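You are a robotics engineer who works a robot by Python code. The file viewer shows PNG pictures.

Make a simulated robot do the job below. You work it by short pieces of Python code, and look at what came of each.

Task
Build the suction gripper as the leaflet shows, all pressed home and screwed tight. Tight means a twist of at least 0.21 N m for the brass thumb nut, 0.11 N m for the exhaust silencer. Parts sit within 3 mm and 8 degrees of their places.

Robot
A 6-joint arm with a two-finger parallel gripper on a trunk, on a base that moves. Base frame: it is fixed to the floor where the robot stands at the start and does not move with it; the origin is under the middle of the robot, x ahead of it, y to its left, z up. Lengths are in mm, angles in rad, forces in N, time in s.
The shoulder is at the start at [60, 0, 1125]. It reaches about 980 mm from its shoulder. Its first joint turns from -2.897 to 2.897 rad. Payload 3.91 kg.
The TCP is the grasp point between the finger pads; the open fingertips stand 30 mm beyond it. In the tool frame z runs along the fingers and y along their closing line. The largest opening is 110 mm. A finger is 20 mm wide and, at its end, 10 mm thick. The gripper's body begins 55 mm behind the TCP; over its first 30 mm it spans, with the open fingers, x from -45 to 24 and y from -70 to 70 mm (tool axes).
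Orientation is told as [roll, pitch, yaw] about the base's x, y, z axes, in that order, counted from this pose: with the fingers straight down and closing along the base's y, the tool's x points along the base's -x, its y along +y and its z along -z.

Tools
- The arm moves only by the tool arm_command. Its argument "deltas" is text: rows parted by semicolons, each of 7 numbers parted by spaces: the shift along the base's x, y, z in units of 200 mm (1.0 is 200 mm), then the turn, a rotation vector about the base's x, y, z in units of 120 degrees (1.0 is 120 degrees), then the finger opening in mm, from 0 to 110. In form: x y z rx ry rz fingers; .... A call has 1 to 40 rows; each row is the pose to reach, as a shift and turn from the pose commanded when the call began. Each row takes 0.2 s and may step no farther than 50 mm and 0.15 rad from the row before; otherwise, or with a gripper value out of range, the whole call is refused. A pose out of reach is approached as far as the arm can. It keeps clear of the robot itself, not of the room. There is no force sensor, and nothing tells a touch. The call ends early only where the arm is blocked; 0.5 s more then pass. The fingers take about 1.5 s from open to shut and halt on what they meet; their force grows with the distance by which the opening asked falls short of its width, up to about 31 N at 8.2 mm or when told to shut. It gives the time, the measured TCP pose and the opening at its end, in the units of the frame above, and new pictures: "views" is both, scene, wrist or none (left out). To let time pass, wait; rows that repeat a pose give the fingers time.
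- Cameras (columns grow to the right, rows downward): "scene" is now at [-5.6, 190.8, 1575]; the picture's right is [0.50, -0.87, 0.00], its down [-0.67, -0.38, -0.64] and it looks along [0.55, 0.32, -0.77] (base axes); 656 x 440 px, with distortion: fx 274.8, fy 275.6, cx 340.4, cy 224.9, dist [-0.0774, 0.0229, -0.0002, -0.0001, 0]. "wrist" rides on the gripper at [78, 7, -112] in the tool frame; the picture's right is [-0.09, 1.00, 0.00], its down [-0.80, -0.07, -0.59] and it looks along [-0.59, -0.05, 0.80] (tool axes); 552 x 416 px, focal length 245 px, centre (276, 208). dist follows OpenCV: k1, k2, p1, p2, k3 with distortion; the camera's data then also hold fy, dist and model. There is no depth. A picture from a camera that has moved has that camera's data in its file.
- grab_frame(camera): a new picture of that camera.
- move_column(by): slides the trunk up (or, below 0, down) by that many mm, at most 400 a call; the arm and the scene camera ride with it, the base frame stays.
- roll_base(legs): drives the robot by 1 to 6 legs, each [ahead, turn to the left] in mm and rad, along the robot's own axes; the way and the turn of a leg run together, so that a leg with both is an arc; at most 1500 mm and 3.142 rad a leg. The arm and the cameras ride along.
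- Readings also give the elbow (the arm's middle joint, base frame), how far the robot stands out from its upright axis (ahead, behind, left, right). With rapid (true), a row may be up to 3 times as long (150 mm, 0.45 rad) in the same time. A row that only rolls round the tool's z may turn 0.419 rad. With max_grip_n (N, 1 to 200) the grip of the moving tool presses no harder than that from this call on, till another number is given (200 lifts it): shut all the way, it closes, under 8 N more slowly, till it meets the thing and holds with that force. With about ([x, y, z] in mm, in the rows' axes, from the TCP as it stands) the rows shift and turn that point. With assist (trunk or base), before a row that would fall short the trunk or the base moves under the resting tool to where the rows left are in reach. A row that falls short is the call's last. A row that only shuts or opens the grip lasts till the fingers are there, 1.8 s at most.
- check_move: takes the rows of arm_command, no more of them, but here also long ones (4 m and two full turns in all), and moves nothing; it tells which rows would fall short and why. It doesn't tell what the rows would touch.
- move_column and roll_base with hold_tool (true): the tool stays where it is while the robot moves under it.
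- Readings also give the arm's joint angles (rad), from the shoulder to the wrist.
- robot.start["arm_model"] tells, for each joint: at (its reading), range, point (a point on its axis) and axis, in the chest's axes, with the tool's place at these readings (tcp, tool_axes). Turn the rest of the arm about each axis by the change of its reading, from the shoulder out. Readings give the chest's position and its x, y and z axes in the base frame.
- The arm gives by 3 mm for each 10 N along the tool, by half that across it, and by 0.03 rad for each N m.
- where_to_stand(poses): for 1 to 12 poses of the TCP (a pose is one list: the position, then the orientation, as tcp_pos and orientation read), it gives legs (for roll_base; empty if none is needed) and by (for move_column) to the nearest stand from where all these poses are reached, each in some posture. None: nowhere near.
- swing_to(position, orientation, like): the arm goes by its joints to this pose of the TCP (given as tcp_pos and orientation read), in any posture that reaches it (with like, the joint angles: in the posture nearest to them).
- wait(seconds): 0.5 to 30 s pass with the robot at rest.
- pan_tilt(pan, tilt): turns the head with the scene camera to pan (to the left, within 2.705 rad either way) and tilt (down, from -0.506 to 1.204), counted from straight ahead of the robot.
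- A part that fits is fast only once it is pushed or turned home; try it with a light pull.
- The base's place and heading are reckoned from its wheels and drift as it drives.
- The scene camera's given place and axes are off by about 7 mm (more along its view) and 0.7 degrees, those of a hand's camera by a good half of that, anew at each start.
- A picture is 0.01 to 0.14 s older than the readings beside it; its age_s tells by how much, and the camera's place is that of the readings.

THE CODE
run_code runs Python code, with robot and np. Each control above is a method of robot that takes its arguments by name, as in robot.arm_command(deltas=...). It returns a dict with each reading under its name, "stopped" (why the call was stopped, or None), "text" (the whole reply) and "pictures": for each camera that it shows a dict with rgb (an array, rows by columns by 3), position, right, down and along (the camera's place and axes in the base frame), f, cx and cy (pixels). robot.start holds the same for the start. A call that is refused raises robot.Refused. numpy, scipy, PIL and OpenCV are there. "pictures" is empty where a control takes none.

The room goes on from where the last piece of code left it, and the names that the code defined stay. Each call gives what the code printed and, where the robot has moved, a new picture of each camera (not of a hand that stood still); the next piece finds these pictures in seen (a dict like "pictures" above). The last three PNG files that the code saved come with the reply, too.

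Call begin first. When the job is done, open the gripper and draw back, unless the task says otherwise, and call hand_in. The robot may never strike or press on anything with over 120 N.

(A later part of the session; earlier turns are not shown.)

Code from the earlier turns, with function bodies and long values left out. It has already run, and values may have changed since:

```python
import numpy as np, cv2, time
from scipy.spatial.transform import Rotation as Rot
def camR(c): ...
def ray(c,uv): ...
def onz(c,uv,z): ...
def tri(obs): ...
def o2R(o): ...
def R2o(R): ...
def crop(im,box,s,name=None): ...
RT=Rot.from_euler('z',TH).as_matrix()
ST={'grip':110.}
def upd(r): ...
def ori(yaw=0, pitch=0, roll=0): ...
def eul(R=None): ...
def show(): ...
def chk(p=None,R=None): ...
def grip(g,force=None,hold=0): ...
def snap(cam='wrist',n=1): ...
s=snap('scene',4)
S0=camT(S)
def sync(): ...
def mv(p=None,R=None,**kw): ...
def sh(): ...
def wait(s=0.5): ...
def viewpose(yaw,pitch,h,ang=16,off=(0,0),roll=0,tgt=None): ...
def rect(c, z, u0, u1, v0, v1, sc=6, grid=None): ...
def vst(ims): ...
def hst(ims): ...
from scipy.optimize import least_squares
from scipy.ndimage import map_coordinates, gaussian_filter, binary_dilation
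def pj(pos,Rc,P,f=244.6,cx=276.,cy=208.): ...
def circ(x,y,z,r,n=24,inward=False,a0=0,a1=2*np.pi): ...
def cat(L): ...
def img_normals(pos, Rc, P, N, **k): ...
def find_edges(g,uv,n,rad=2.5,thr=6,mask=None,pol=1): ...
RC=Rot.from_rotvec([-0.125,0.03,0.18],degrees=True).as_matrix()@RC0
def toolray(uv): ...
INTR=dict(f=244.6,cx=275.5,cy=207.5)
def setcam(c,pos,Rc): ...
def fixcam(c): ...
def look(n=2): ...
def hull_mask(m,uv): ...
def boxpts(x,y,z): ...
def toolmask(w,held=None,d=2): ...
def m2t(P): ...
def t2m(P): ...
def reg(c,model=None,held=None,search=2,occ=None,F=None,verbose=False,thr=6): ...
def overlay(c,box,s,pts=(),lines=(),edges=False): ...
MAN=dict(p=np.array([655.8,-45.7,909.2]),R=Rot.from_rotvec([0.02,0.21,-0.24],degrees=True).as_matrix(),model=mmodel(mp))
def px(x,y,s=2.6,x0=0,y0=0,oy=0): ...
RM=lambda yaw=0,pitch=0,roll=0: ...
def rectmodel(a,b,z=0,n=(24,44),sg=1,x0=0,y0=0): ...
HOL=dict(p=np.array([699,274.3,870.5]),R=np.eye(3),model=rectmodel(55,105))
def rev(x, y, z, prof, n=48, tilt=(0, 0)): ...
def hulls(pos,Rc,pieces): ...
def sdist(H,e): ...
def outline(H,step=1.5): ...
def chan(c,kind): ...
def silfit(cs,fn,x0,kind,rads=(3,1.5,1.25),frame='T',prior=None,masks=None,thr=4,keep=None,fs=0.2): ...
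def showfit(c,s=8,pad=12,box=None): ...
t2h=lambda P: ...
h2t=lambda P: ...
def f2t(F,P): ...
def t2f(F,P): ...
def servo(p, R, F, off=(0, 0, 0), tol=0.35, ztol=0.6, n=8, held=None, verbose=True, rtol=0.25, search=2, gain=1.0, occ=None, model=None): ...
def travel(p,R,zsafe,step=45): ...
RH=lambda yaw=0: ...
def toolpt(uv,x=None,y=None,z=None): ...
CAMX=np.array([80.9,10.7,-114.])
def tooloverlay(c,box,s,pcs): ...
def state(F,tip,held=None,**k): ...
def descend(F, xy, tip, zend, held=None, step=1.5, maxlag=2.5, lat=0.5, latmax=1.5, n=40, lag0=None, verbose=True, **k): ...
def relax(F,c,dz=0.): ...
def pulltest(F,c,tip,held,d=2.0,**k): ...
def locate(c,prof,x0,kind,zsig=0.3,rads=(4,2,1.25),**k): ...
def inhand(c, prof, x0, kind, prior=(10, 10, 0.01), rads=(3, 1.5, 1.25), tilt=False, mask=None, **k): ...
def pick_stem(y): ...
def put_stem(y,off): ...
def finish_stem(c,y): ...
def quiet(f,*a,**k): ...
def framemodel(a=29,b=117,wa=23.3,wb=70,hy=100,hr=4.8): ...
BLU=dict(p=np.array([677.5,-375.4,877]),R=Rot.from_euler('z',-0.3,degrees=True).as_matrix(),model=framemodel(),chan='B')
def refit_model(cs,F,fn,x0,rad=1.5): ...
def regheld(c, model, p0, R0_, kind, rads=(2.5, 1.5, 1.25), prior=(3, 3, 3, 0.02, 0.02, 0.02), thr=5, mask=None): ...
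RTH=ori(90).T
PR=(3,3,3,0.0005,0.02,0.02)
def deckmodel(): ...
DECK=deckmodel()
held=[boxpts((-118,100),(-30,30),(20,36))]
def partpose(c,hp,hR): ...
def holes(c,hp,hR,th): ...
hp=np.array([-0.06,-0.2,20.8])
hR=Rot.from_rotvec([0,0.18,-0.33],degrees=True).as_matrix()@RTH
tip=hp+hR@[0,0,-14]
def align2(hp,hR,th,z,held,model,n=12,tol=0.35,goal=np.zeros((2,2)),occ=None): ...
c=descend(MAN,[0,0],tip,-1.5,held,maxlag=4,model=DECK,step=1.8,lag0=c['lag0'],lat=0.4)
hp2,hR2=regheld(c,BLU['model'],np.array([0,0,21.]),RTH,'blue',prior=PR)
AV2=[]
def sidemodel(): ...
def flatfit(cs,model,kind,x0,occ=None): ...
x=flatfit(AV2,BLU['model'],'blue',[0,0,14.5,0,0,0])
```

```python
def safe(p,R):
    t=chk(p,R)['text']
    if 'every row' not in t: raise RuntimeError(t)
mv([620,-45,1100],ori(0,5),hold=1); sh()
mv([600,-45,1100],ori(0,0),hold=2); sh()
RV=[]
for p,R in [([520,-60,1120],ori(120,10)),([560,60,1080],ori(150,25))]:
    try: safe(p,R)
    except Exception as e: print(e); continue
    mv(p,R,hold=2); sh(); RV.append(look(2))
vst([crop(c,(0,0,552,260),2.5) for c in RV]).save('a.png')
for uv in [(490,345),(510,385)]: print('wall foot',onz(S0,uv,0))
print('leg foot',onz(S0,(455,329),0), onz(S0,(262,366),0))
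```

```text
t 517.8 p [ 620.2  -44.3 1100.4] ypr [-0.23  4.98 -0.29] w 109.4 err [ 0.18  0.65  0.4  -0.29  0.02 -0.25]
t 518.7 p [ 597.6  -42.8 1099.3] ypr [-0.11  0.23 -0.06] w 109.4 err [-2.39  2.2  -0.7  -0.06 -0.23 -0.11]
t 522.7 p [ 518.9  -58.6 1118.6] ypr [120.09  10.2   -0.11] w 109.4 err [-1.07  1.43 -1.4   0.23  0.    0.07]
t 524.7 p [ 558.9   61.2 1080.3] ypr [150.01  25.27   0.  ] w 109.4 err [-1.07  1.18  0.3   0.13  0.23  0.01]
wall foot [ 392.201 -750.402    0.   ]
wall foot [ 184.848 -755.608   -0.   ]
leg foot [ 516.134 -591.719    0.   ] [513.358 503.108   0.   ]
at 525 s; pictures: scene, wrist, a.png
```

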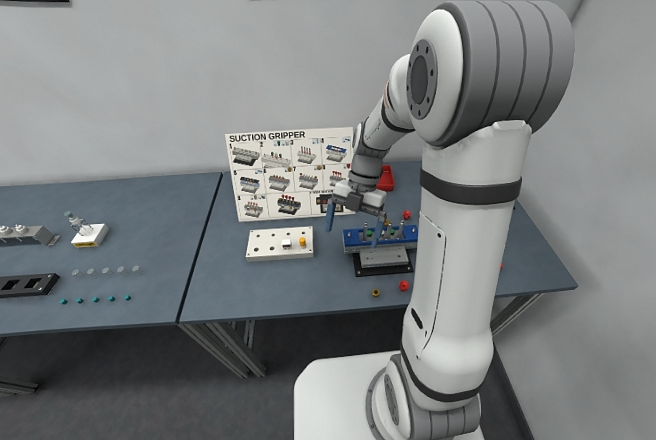

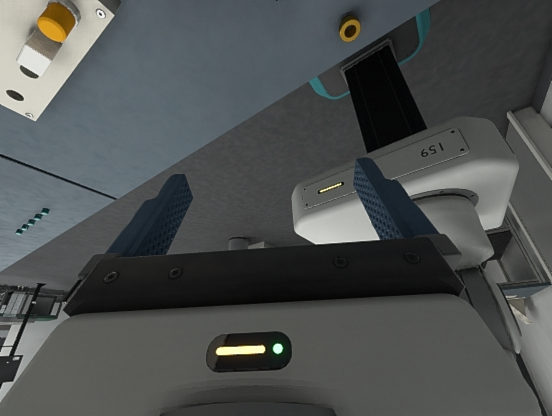

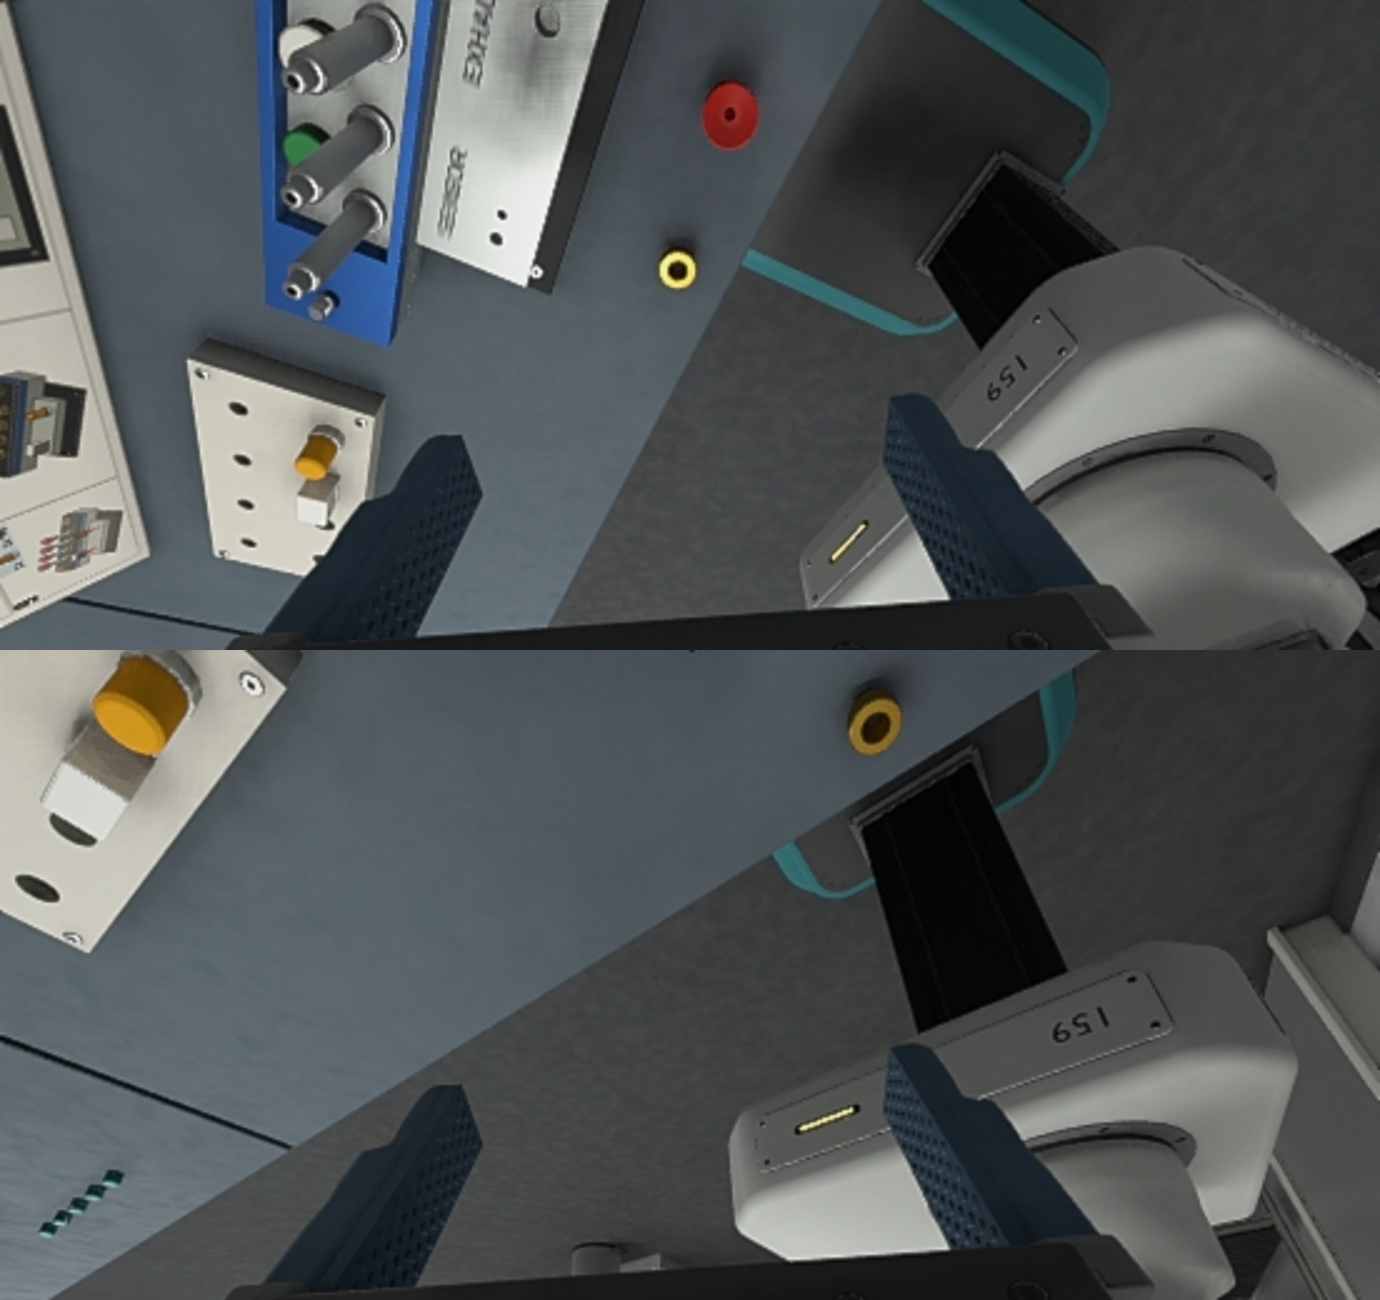

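```python
for a_,b_ in [((1037,319),(1133,979)),((1062,351),(1155,1024)),((808,563),(761,1123)),((1003,152),(972,748))]:
    print(tri([(RV[0],px(*a_,s=2.5)),(RV[1],px(*b_,s=2.5,oy=650))]))
o,d=ray(RV[1],px(1000,1000,s=2.5,oy=650)); 
for u in (280,300,320): print(o+d*(u-o[0])/d[0])
print('robot',RT.T@[105.4,85.6,0])
def basepose(p,R): return list(RT@np.array(p,float))+list(R2o(RT@R))
print(robot.where_to_stand(poses=[basepose([905,-570,885],ori(0)),basepose([905,-570,1000],ori(0)),basepose([1055,-385,885],ori(0)),basepose([1055,-385,940],ori(0)),basepose([656,-46,1060],ori(90)),basepose([656,-46,950],ori(90))])['text'])
for uv in [(441,189),(439,167.5),(475,171),(487,170),(515,208),(502,210)]: print(onz(s,uv,856))
```

```text
(array([305.659, -78.662, 901.701]), [array([-0. , -0.3]), array([-0.2,  0.3])])
(array([305.001, -78.152, 933.915]), [array([-0. , -0.4]), array([-0.2,  0.4])])
(array([303.007, 159.784, 899.881]), [array([0. , 0.2]), array([ 0.1, -0.2])])
(array([ 14.417, -96.338, 224.781]), [array([-0. , -0.1]), array([-0.1,  0.2])])
[280.    -15.216 860.264]
[300.    -14.889 875.441]
[320.    -14.563 890.617]
robot [135.766  -2.023   0.   ]
legs: [[0.0, -0.644], [375.0, 0.0], [0.0, 0.644]]
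by: -200.0
[ 924.285 -341.753  856.   ]
[1062.007 -381.288  856.   ]
[1025.984 -532.595  856.   ]
[1028.828 -590.134  856.   ]
[ 794.759 -594.207  856.   ]
[ 789.164 -537.026  856.   ]
at 525 s; pictures: scene, wrist
```

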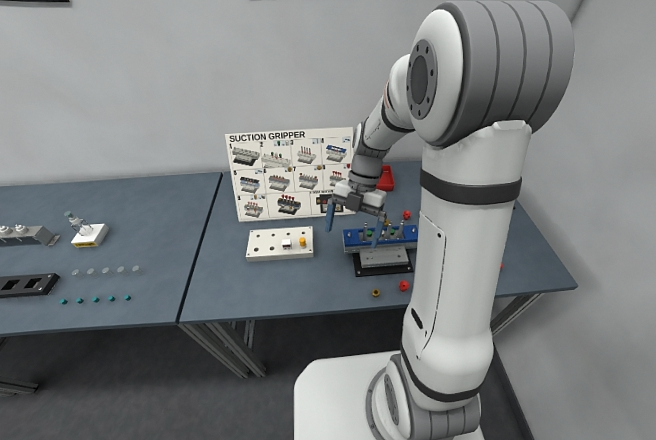

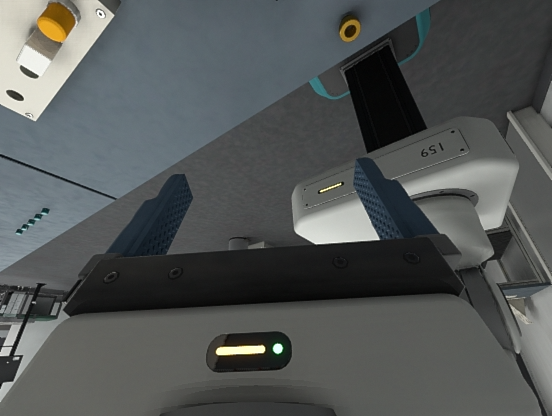

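```python
mv([560,100,1130],ori(75,5),hold=1); mv([500,250,1130],ori(0,0),hold=1); sh()
upd(robot.move_column(by=55)); show()
r=upd(robot.roll_base(legs=[[0,-1.2],[266,0],[0,1.193],[30,0]])); show(); print(r['text'])
print(RT.T@np.r_[r['robot x, y, heading'][:2],0])
sync()
```

```text
t 530.1 p [ 499.5  251.5 1127. ] ypr [-0.11  0.17 -0.34] w 109.4 err [-0.46  1.49 -3.   -0.34 -0.17 -0.12]
t 531.4 p [ 498.7  251.1 1183.3] ypr [-0.    0.23 -0.34] w 109.4 q [-0.698  0.093  0.     2.096 -0.007  0.955  0.709]
t 540.4 p [ 633.6   15.9 1183.6] ypr [1.55 0.11 0.  ] w 109.4 q [-0.695  0.091  0.     2.098 -0.002  0.951  0.702]
t: 540.4
tcp_pos: [475.6, 418.9, 1183.6]
orientation: [0.0, -0.002, 0.724]
grip_width: 109.4
joint angles: [-0.695, 0.091, 0.0, 2.098, -0.002, 0.951, 0.702]
elbow: [426.1, 97.9, 1572.7]
trunk travel left (down, up): [-602.0, 8.0]
robot x, y, heading: [372.0, -11.9, 0.734]
stands out: [425.0, 260.0, 324.0, 263.0]
chest position: [372.4, -13.5, 1177.3]
chest axes: [[0.746, 0.6659, -0.0011], [-0.6659, 0.746, 0.0002], [0.0009, 0.0006, 1.0]]
head pan, tilt: [-0.099, 0.85]
[ 277.6   -247.919    0.   ]
at 540 s; pictures: scene, wrist
```

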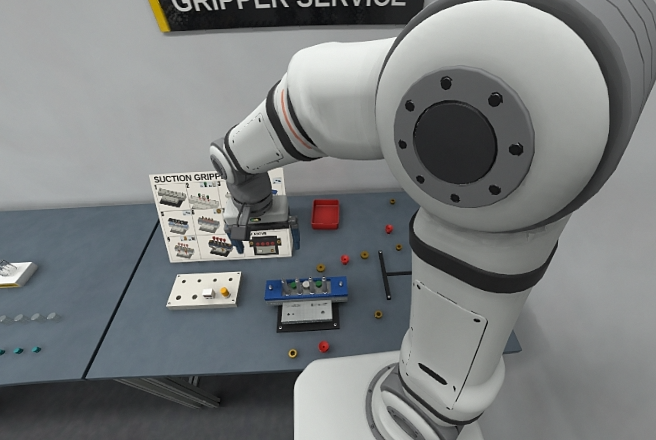

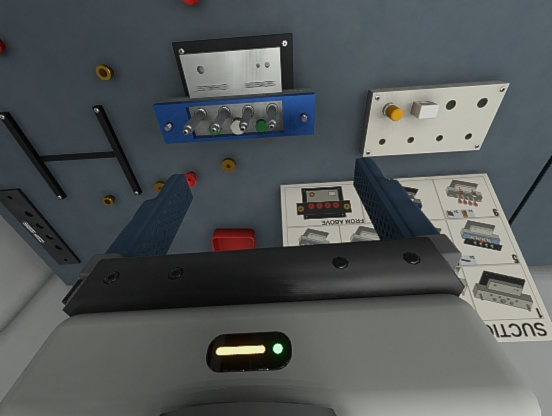

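```python
lib11=r'''
T0=globals().get('T0',np.zeros(3))
def camT(c):
    d=dict(c)
    for k in ('right','down','along'): d[k]=RT.T@np.array(c[k],float)
    d['position']=RT.T@(np.array(c['position'],float)-T0)
    return d
def upd(r):
    ST['r']=r; ST['p']=RT.T@(np.array(r['tcp_pos'])-T0); ST['R']=RT.T@o2R(r['orientation']); ST['w']=r['grip_width']; ST['q']=np.array(r['joint angles'])
    if r.get('stopped'): print('STOPPED:',r['stopped'])
    return r
def drift(cs,parts,rng=14,yr=1.5,coarse=True):
    # parts: [(F,model,chan)]; finds (dx,dy,dz,yaw about the manifold) that moves the cameras onto the models
    ref=MAN['p']
    def cam(c,x):
        Q=Rot.from_euler('z',x[3]).as_matrix(); return ref+Q@(c['position']-ref)+x[:3],Q@camR(c)
    for c in cs: fixcam(c); c['mask']=toolmask(c['w'])
    W=[(f2t(F,m[0]),m[1]@F['R'].T,ch) for F,m,ch in parts]; x=np.zeros(4)
    if coarse:
        c=cs[0]; G=[np.gradient(gaussian_filter(chan(c,ch),1.0)) for P,N,ch in W]; NN=[img_normals(c['position'],camR(c),P,N,**INTR)[1] for P,N,ch in W]; best=(-1e9,)
        for yw in np.radians(np.arange(-yr,yr+.01,0.5)):
            for dx in np.arange(-rng,rng+.1,1.5):
                for dy in np.arange(-rng,rng+.1,1.5):
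                    xx=np.array([dx,dy,0,yw]); pc=cam(c,xx); sc=0
                    for (P,N,ch),(gy,gx),n in zip(W,G,NN):
                        u=pj(*pc,P,**INTR).T[::-1]; sc+=np.clip(map_coordinates(gx,u,order=1)*n[:,0]+map_coordinates(gy,u,order=1)*n[:,1],-8,8).sum()
                    if sc>best[0]: best=(sc,xx)
        x=best[1]; print('coarse',x)
    for rad in (3,2.5,2):
        E=[]
        for c in cs:
            for P,N,ch in W:
                uv,n=img_normals(*cam(c,x),P,N,**INTR); e,ok,m=find_edges(chan(c,ch),uv,n,rad,mask=c['mask']); E.append((c,P[ok],e[ok],n[ok]))
        so=least_squares(lambda x:np.concatenate([((pj(*cam(c,x),P,**INTR)-e)*n).sum(1) for c,P,e,n in E]),x,loss='soft_l1',f_scale=0.7,x_scale=[1,1,1,.01]); x=so.x
    print('drift',x[:3].round(2),np.degrees(x[3]).round(2),len(so.fun),np.median(np.abs(so.fun)).round(2)); return x
def applydrift(x):
    global RT,T0
    Q=Rot.from_euler('z',x[3]).as_matrix(); ref=MAN['p']; t=ref-Q@ref+x[:3]
    RT=RT@Q.T; T0=T0-RT@t
    ST['cp']=Q@ST['cp']+t; ST['cR']=Q@ST['cR']; upd(ST['r'])
'''
open('lib11.py','w').write(lib11); exec(lib11)
FRM=(BLU['model'][0]+[-0.5,-0.2,14],BLU['model'][1])
PARTS=[(MAN,DECK,'bright'),(MAN,FRM,'blue')]
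c=look(2); x=drift([c],PARTS+[(HOL,HOL['model'],'bright')]); applydrift(x)
DV=[]
for p,R in [([650,-46,1085],ori(0)),([640,-50,1080],ori(45)),([640,-46,1075],ori(90)),([650,-46,1060],ori(0))]:
    safe(p,R); mv(p,R,hold=2); sh(); DV.append(look(2))
x=drift(DV,PARTS,coarse=False); applydrift(x)
c=reg(look(2),model=DECK,verbose=True); print(c['vp']-c['cp'],eul(c['vR']))
```

```text
coarse [-5.    -5.     0.    -0.009]
drift [-5.36 -5.1   0.19] -0.4 561 0.19
t 541.6 p [ 648.6  -46.3 1082.5] ypr [-0.17 -0.06  0.06] w 109.4 err [-1.36 -0.3  -2.51  0.06  0.06 -0.17]
t 543.5 p [ 640.1  -48.5 1079.2] ypr [44.81 -0.11  0.11] w 109.4 err [ 0.09  1.51 -0.81  0.    0.16 -0.19]
t 545.4 p [ 639.   -45.  1074.6] ypr [90.13 -0.11  0.23] w 109.4 err [-1.04  0.97 -0.41 -0.11  0.23  0.13]
t 548.5 p [ 648.7  -45.3 1060.1] ypr [-0.11 -0.06 -0.17] w 109.4 err [-1.3   0.7   0.09 -0.17  0.06 -0.11]
drift [-0.22 -0.26  0.02] 0.19 1662 0.33
reg (152, 0.122) d [ 0.07 -0.27 -0.59  0.    0.    0.01]
[-0.838  0.329 -0.691] [ 0.045 -0.033 -0.198]
at 549 s; pictures: scene, wrist
```

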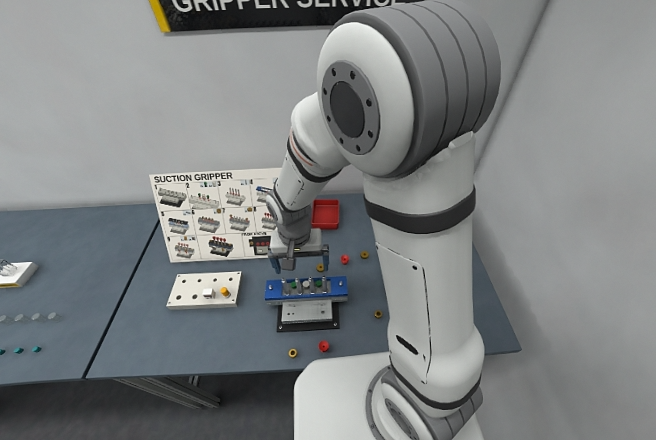

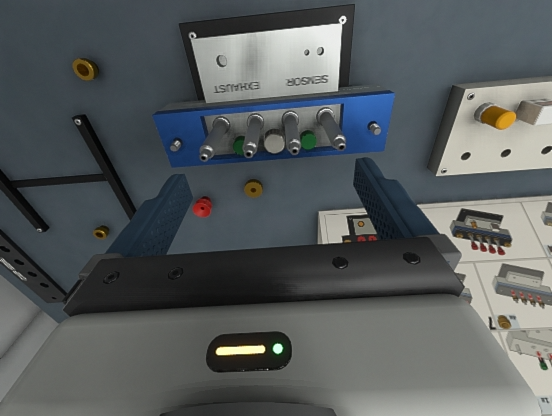

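```python
CV=[]
for i,args in enumerate([(0,0,270,16),(-45,0,260,14),(-90,0,230,12),(-90,25,230,14)]):
    p,R=viewpose(*args,tgt=[908,-563,855]); print(p); safe(p,R)
    if i==0: travel(p,R,1060)
    else: mv(p,R,hold=1)
    wait(); CV.append(look(4))
hst([rect(c,855,775,1040,-615,-515,3.6,10) for c in CV]).save('a.png')
```

```text
[ 911.578 -570.    1002.541]
[ 913.728 -578.627  995.277]
[ 901.    -593.18   967.974]
[ 901.    -536.282  965.201]
at 560 s; pictures: scene, wrist, a.png
```

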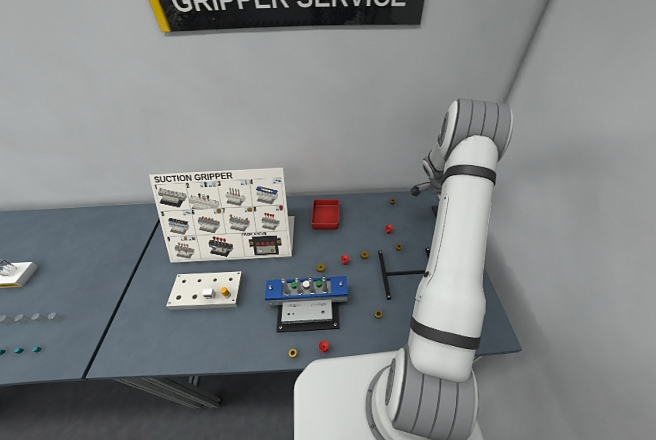

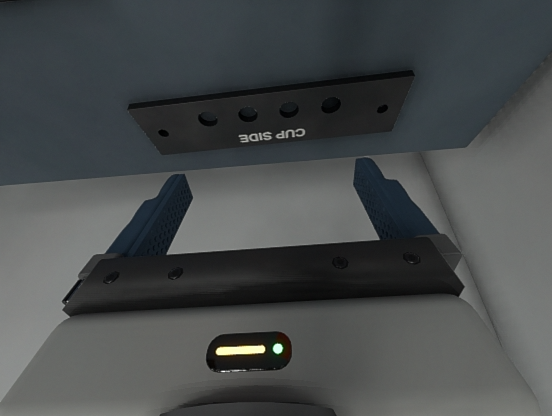

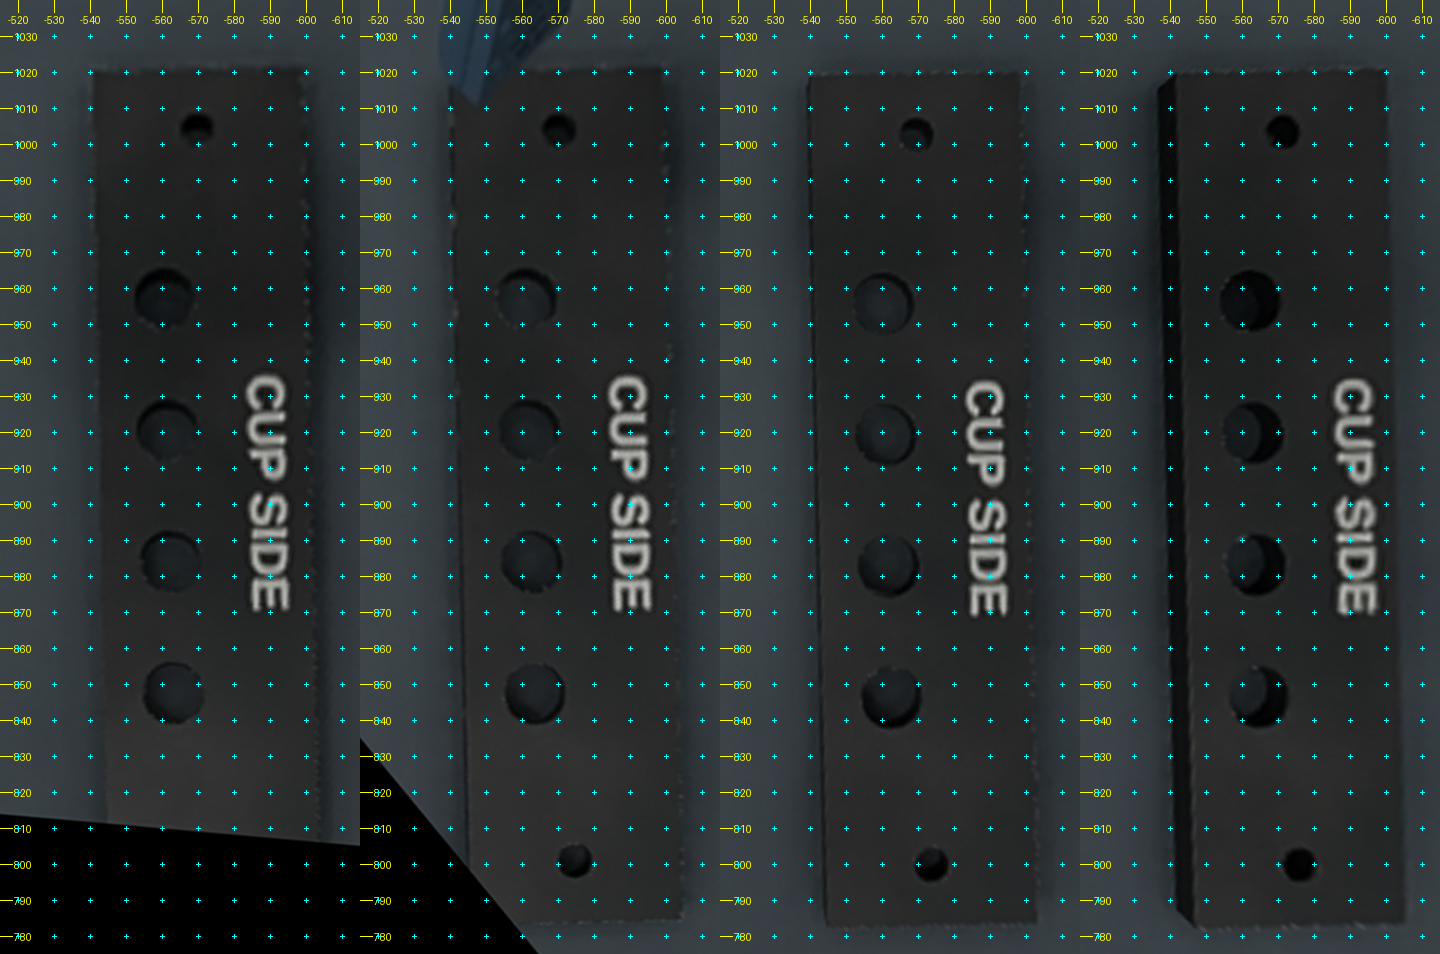

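```python
lib12=r'''
def asparts(m,ch='bright'): return m if isinstance(m,list) else [(m[0],m[1],ch)]
def chc(c,kind):
    k='ch_'+kind
    if k not in c: c[k]=chan(c,kind)
    return c[k]
def medges(c,pos,Rc,parts,rad,mask,thr):
    PP=[];EE=[];NN=[]
    for P,N,ch in parts:
        uv,n=img_normals(pos,Rc,P,N,**INTR); e,ok,m=find_edges(chc(c,ch),uv,n,rad,thr,mask,0 if ch=='any' else 1); PP.append(P[ok]);EE.append(e[ok]);NN.append(n[ok])
    return np.vstack(PP),np.vstack(EE),np.vstack(NN)
def reg(c,model=None,held=None,search=2,occ=None,F=None,verbose=False,thr=None):
    F=F or MAN; thr=thr or F.get('thr',6)
    fixcam(c); parts=asparts(F['model'] if model is None else model,F.get('chan','bright'))
    parts=[(f2t(F,P),N@F['R'].T,ch) for P,N,ch in parts]
    Rc=camR(c); mask=toolmask(c['w'],held); p0=c['position'].copy(); ref=c['vp']+c['vR']@[0,0,60.]
    occ=F.get('occ',[]) if occ is None else occ
    if occ:
        m=np.zeros((416,552),np.uint8)
        for o in occ: hull_mask(m,pj(p0,Rc,f2t(F,o),**INTR))
        mask=mask|binary_dilation(m>0,iterations=2)
    c['mask']=mask
    def pose(x):
        Q=Rot.from_rotvec(x[3:]).as_matrix(); return ref+Q@(p0-ref)+x[:3],Q@Rc
    x=np.zeros(6)
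    if search:
        D=[(dx,dy) for dx in np.arange(-search,search+.1,1) for dy in np.arange(-search,search+.1,1)]; sc=np.zeros(len(D))
        for P,N,ch in parts:
            gy,gx=np.gradient(gaussian_filter(chc(c,ch),0.8))
            uv,n=img_normals(p0,Rc,P,N,**INTR); ij=np.round(uv).astype(int); v=(ij[:,0]>2)&(ij[:,0]<549)&(ij[:,1]>2)&(ij[:,1]<413); v[v]=~mask[ij[v,1],ij[v,0]]
            if not v.any(): continue
            for k,(dx,dy) in enumerate(D):
                u2=pj(p0+[dx,dy,0],Rc,P[v],**INTR).T[::-1]; g=map_coordinates(gx,u2,order=1)*n[v,0]+map_coordinates(gy,u2,order=1)*n[v,1]
                sc[k]+=np.clip(np.abs(g) if ch=='any' else g,-10,10).sum()
        x[:2]=D[sc.argmax()]
    for rad in (2.5,1.5,1.25):
        P,e,n=medges(c,*pose(x),parts,rad,mask,thr)
        def res(x): return np.r_[((pj(*pose(x),P,**INTR)-e)*n).sum(1),x[:3]*0.3/max(1.,search/2),x[3:]*0.4/0.0015]
        so=least_squares(res,x,loss='soft_l1',f_scale=0.15,x_scale=[1,1,1,.004,.004,.004]); x=so.x
    setcam(c,*pose(x)); c['fit']=(len(e),round(float(np.median(np.abs(so.fun[:-6]))),3)); c['dx']=np.r_[x[:3],np.degrees(x[3:])]; c['e']=e
    if verbose: print('reg',c['fit'],'d',c['dx'].round(2))
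    return c
def regheld(c,model,p0,R0_,kind='bright',rads=(2.5,1.5,1.25),prior=(3,3,3,0.0005,0.02,0.02),thr=3,mask=None,verbose=True):
    parts=asparts(model,kind); mask=toolmask(c['w'],d=2) if mask is None else mask
    def pose(x): return p0+x[:3],Rot.from_rotvec(x[3:]).as_matrix()@R0_
    def cam(x): p,R=pose(x); return R.T@(CAMX-p),R.T@RC
    x=np.zeros(6)
    for rad in rads:
        P,e,n=medges(c,*cam(x),parts,rad,mask,thr)
        res=lambda x:np.r_[((pj(*cam(x),P,**INTR)-e)*n).sum(1),0.2*x/np.array(prior)]
        so=least_squares(res,x,loss='soft_l1',f_scale=0.15,x_scale=[1,1,1,.004,.004,.004]); x=so.x
    c['e']=e; p,R=pose(x)
    if verbose: print('held p',p.round(2),'rot',np.degrees(x[3:]).round(2),len(e),np.median(np.abs(so.fun)).round(3))
    return p,R
'''
open('lib12.py','w').write(lib12); exec(lib12)
def covermodel(rh=8.2,rs=4.5,xs=-10.1):
    return [(*rectmodel(29,117,n=(16,60),sg=-1),'B'),(*cat([circ(xs,y,0,rh,28) for y in (-54,-18,18,54)]+[circ(0,y,0,rs,16) for y in (-100,100)]),'R')]
COV=dict(p=np.array([902,-571,858.]),R=Rot.from_euler('z',-90+1.2,degrees=True).as_matrix(),model=covermodel(),thr=3)
for c in CV: reg(c,F=COV,search=4,verbose=True)
vst([overlay(c,(100,20,460,220),3.5,edges=True) for c in (CV[0],CV[3])]).save('a.png')
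overlay(CV[3],(110,60,280,170),8,pts=[f2t(COV,COV['model'][0][0]),f2t(COV,COV['model'][0][0]-[0,0,6])]).save('b.png')
```

```text
reg (195, 0.243) d [ 0.32  1.1  -0.98  0.   -0.19  0.  ]
reg (244, 0.39) d [-0.27  0.38 -0.85  0.   -0.23  0.  ]
reg (265, 0.533) d [ 0.64 -0.61 -0.01  0.02  0.01  0.01]
reg (243, 0.125) d [ 0.21  0.59  0.11 -0.41 -0.08 -0.04]
at 560 s; pictures: a.png, b.png
```

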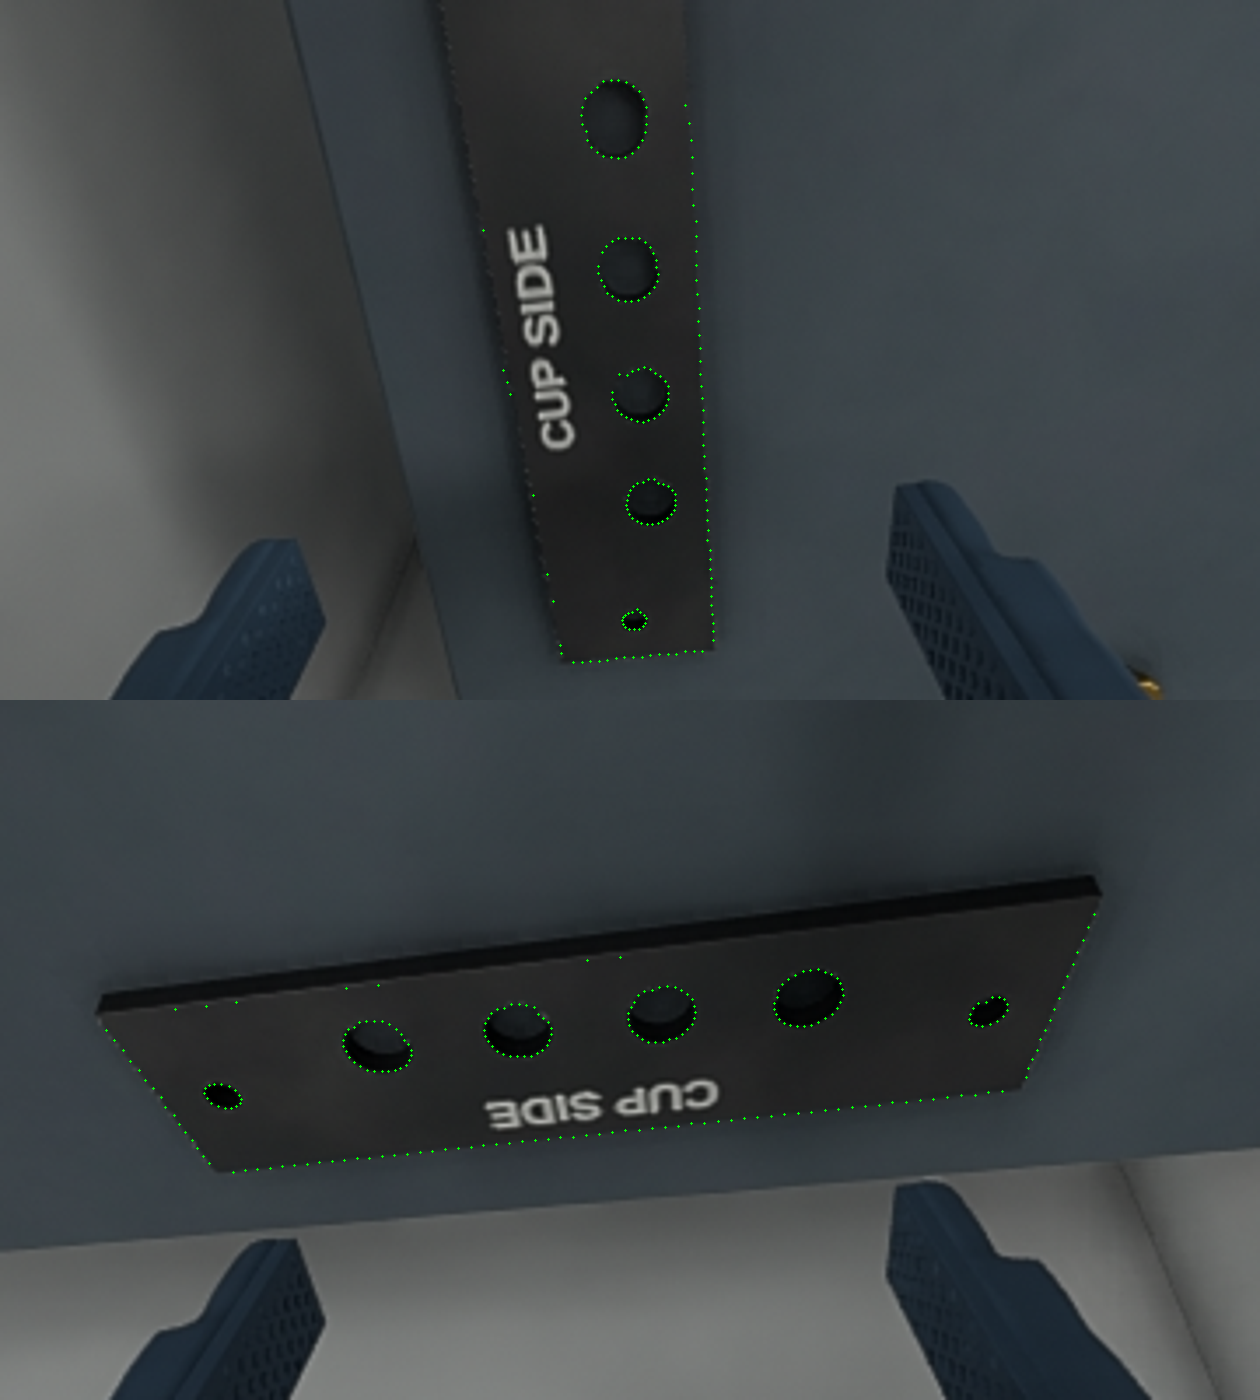

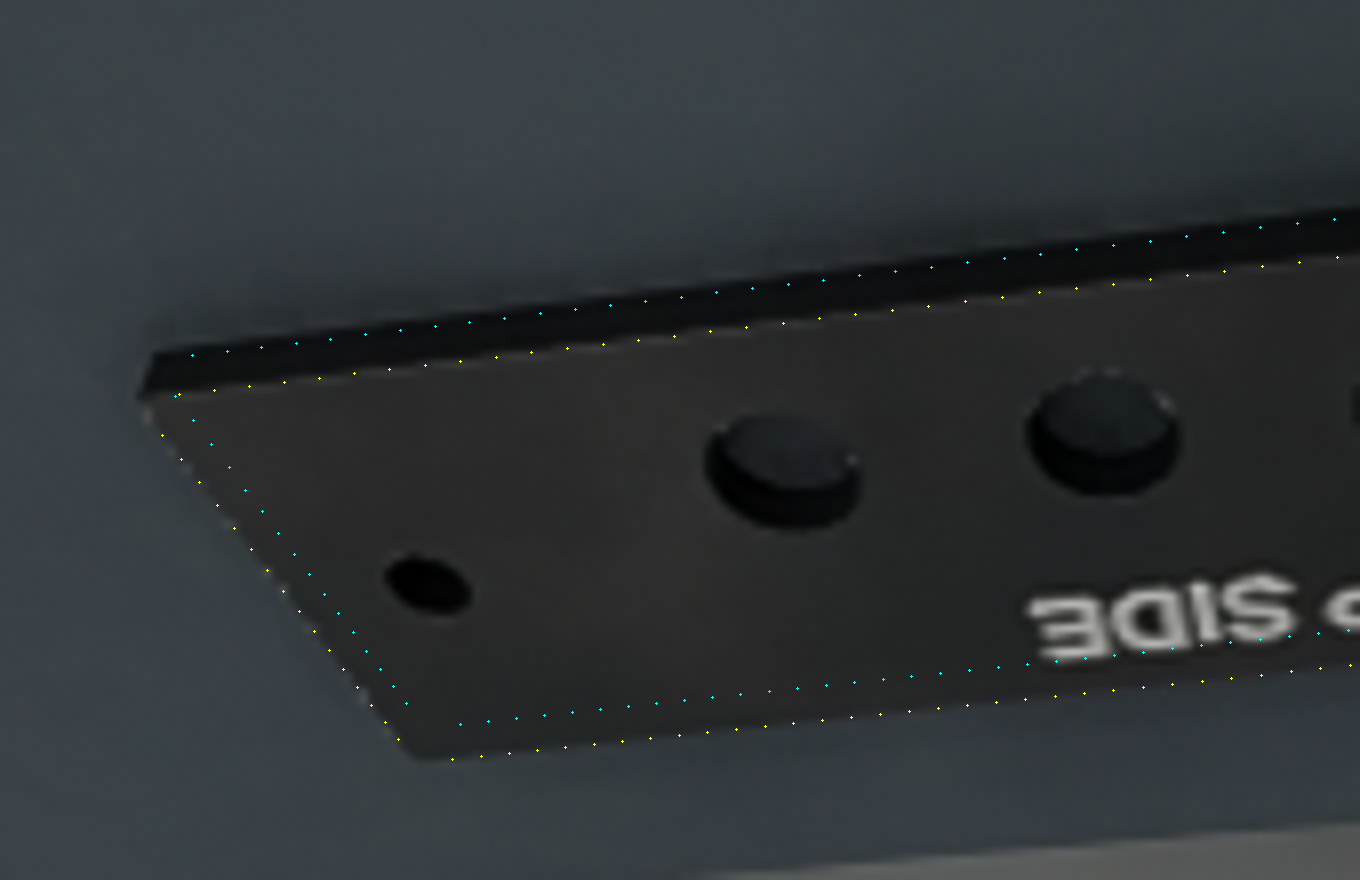

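```python
COV['p'][2]=858.4
grip(72)
RCv=COV['R']@ori(90)
mv(f2t(COV,[0,0,100]),RCv,hold=1); mv(f2t(COV,[0,0,55]),RCv,hold=2)
c=servo(f2t(COV,[0,0,52]),RCv,COV,search=4,tol=0.8,ztol=1.5,rtol=0.3); print(c['dx'])
mv(ST['cp']-[0,0,22],step=12,hold=2)
c=servo(f2t(COV,[0,0,29]),RCv,COV,tol=0.6,ztol=0.8,verbose=2,rtol=0.3); print(c['dx'])
c=descend(COV,[0,0],np.array([0,0,30.]),-5.2,maxlag=2,step=1.2)
overlay(c,(120,0,440,250),4,edges=True).save('a.png')
```

```text
servo 1 e [-0.68  0.12 -0.54] ang 0.11 (148, 0.216)
[ 0.266  1.2    0.854 -0.013  0.015  0.093]
  e [-1.14 -1.86 -0.97] 0.18 (137, 0.29)
  e [ 0.26  0.83 -0.24] 0.11 (131, 0.267)
  e [ 0.13 -0.19 -0.1 ] 0.09 (133, 0.284)
servo 2 e [ 0.13 -0.19 -0.1 ] ang 0.09 (133, 0.284)
[-0.45   0.998  0.061 -0.024  0.064  0.054]
  tip [-0.14 -0.19 -0.8 ] give [0. 0. 0.] w 71.8 132
  tip [-0.23 -1.   -2.23] give [-0.16 -0.91 -0.23] w 71.8 122
  tip [-0.26 -0.41 -4.44] give [-0.3  -0.82 -1.24] w 71.8 126
  tip [ 0.36 -0.82 -4.78] give [ 0.18 -1.44 -0.38] w 71.8 119
  tip [ 0.19 -0.05 -5.88] give [ 0.2  -1.08 -0.56] w 71.8 117
descend reached tip [ 0.19 -0.05 -5.88] give [ 0.2  -1.08 -0.56]
at 571 s; pictures: scene, wrist, a.png
```

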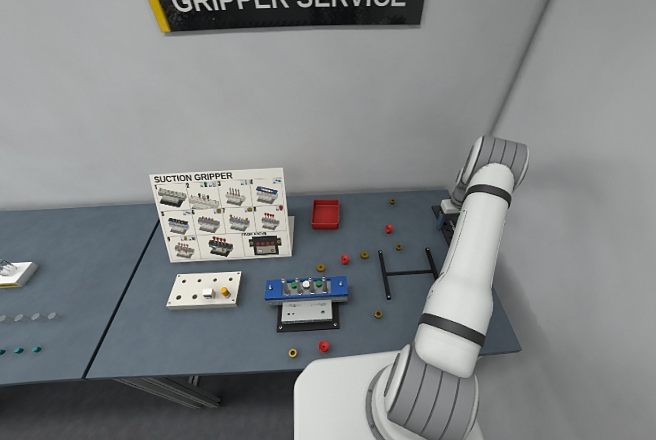

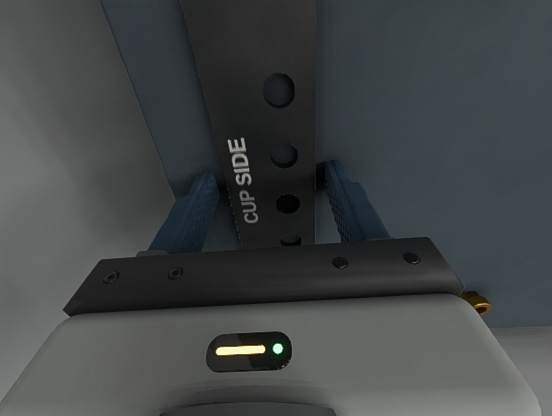

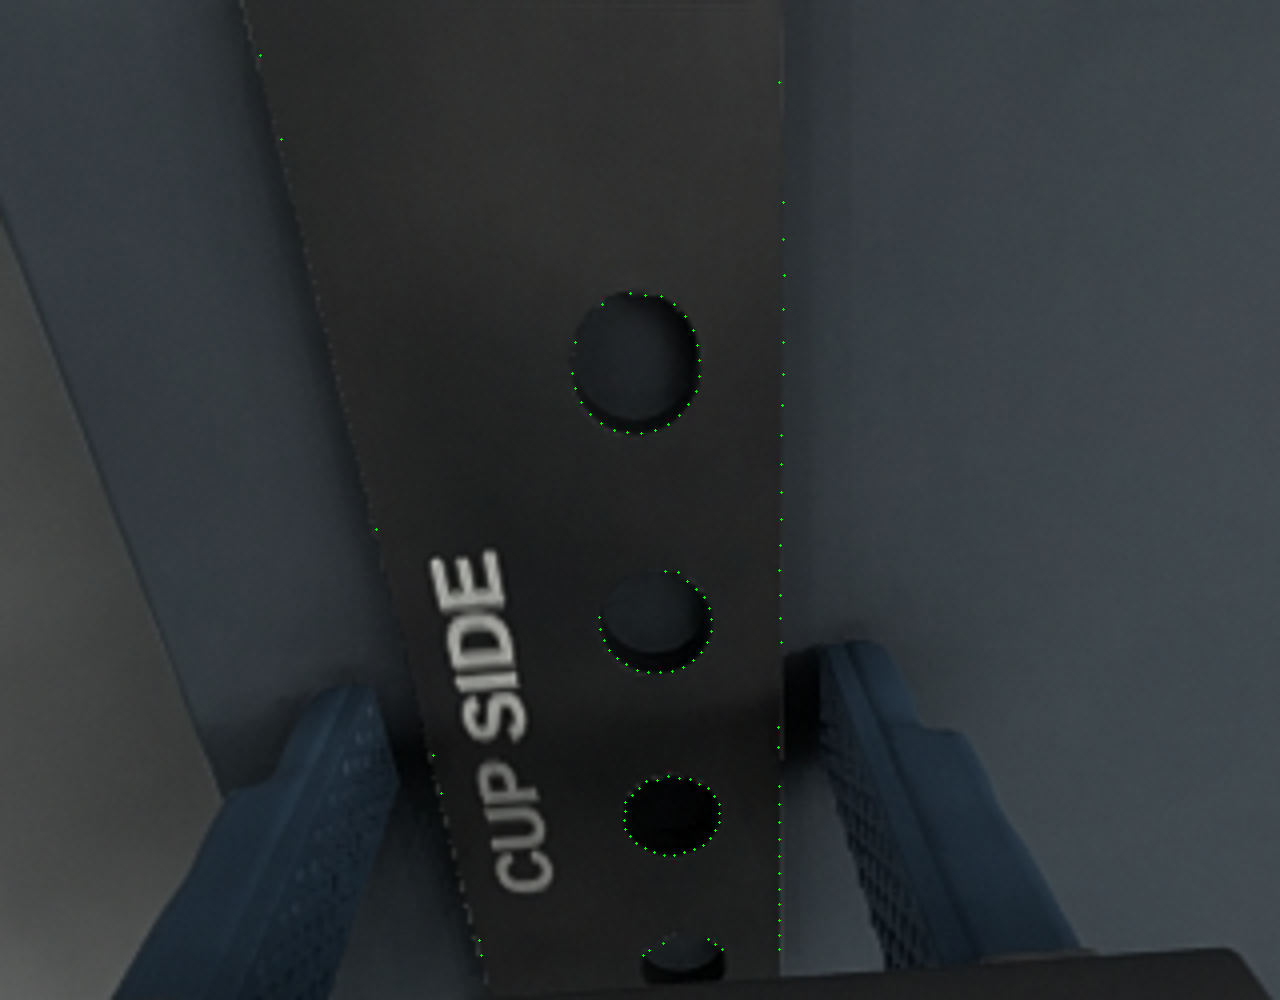

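```python
grip(0,hold=2); print(ST['w'])
c1=look(3); regheld(c1,COV['model'],np.array([0,0,24.3]),RTH)
mv(ST['cp']+[0,0,10],step=4); mv(ST['cp']+[0,0,30],step=15,hold=2)
cm=covermodel(); COVH=[(*cm[0][:2],'B'),(*cm[1][:2],'any')]
c2=look(4); hp,hR=regheld(c2,COVH,np.array([0,0,24.3]),RTH); print(ST['w'])
hst([overlay(k,(180,0,370,250),4,edges=True) for k in (c1,c2)]).save('a.png')
```

```text
57.6
held p [-0.64 -0.34 23.73] rot [-0.01 -0.03  0.1 ] 113 0.177
held p [-1.16 -0.22 24.82] rot [-0.   -0.07 -0.22] 132 0.196
57.6
at 574 s; pictures: scene, wrist, a.png
```

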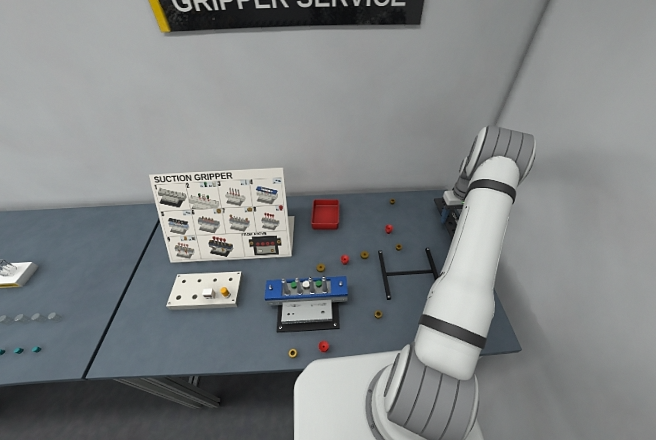

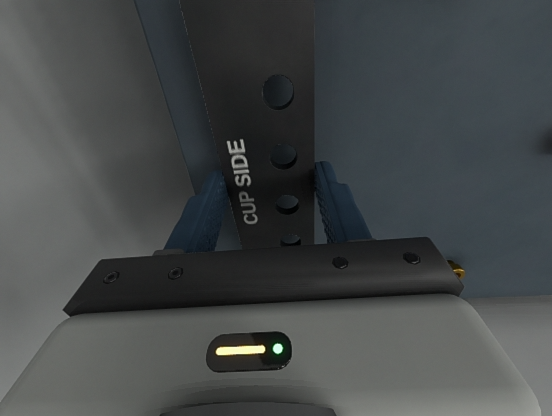

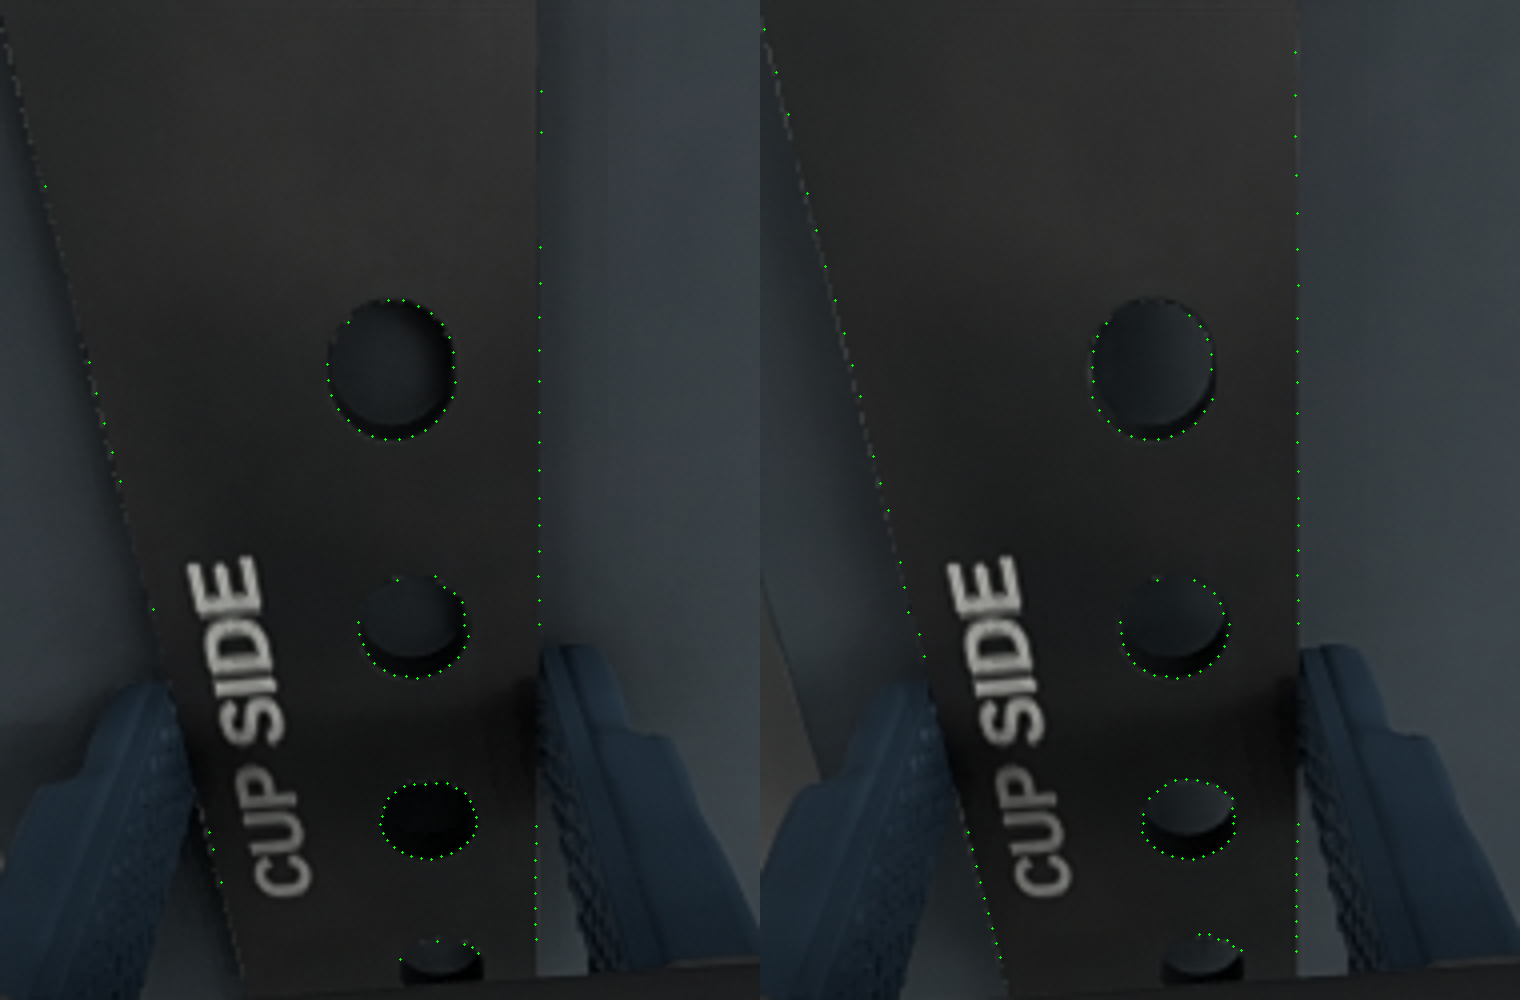

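```python
TC=7.0
hp=np.array([-0.9,-0.25,24.2]); hR=Rot.from_rotvec([0,0,-0.25],degrees=True).as_matrix()@RTH
tip=hp+hR@[0,0,-TC]; Rt=MAN['R']@hR.T
held=[boxpts((-118,100),(-30,30),(23,32))]
mv(np.r_[ST['cp'][:2],1000],hold=0)
mv([800,-350,1065],ori(45),step=30); 
p=m2t([0,0,115])-Rt@tip; safe(p,Rt); mv(p,Rt,step=30,hold=2)
c=servo(m2t([0,0,112]),Rt,MAN,off=tip,held=held,search=4,tol=1,ztol=1.5,model=DECK,verbose=2,rtol=0.3)
mv(ST['cp']-[0,0,22],step=10,hold=2)
c=reg(look(4),held=held,model=DECK,verbose=True); print(holes(c,hp,hR,TC))
def coverheld():
    # near half of each hole: background brighter than the top; far half: dark wall under the top
    a=[circ(-10.1,y,0,8.2,14,True,np.radians(205),np.radians(335)) for y in (-54,-18,18,54)]
    b=[circ(-10.1,y,0,8.2,14,False,np.radians(35),np.radians(145)) for y in (-54,-18,18,54)]
    return [(*rectmodel(29,117,n=(16,80),sg=-1),'B'),(*cat(a),'bright'),(*cat(b),'bright')]
COVH=coverheld()
regheld(c,COVH,hp,RTH); overlay(c,(180,0,420,250),5,edges=True).save('a.png')
```

```text
e [-0.59 -0.39 -2.94] 0.4 (118, 0.156)
  e [ 0.8  -0.69  0.03] 0.4 (117, 0.152)
  e [ 0.29 -0.91 -0.18] 0.48 (114, 0.147)
  e [ 0.12  0.16 -0.  ] 0.27 (114, 0.141)
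servo 3 e [ 0.12  0.16 -0.  ] ang 0.27 (114, 0.141)
reg (111, 0.127) d [ 0.46  0.16 -0.48 -0.   -0.01  0.  ]
[[-0.746 -0.283 89.092]
 [-0.06  -0.281 89.729]]
held p [-0.87 -0.12 23.81] rot [-0.    0.34 -0.18] 153 0.17
at 583 s; pictures: scene, wrist, a.png
```

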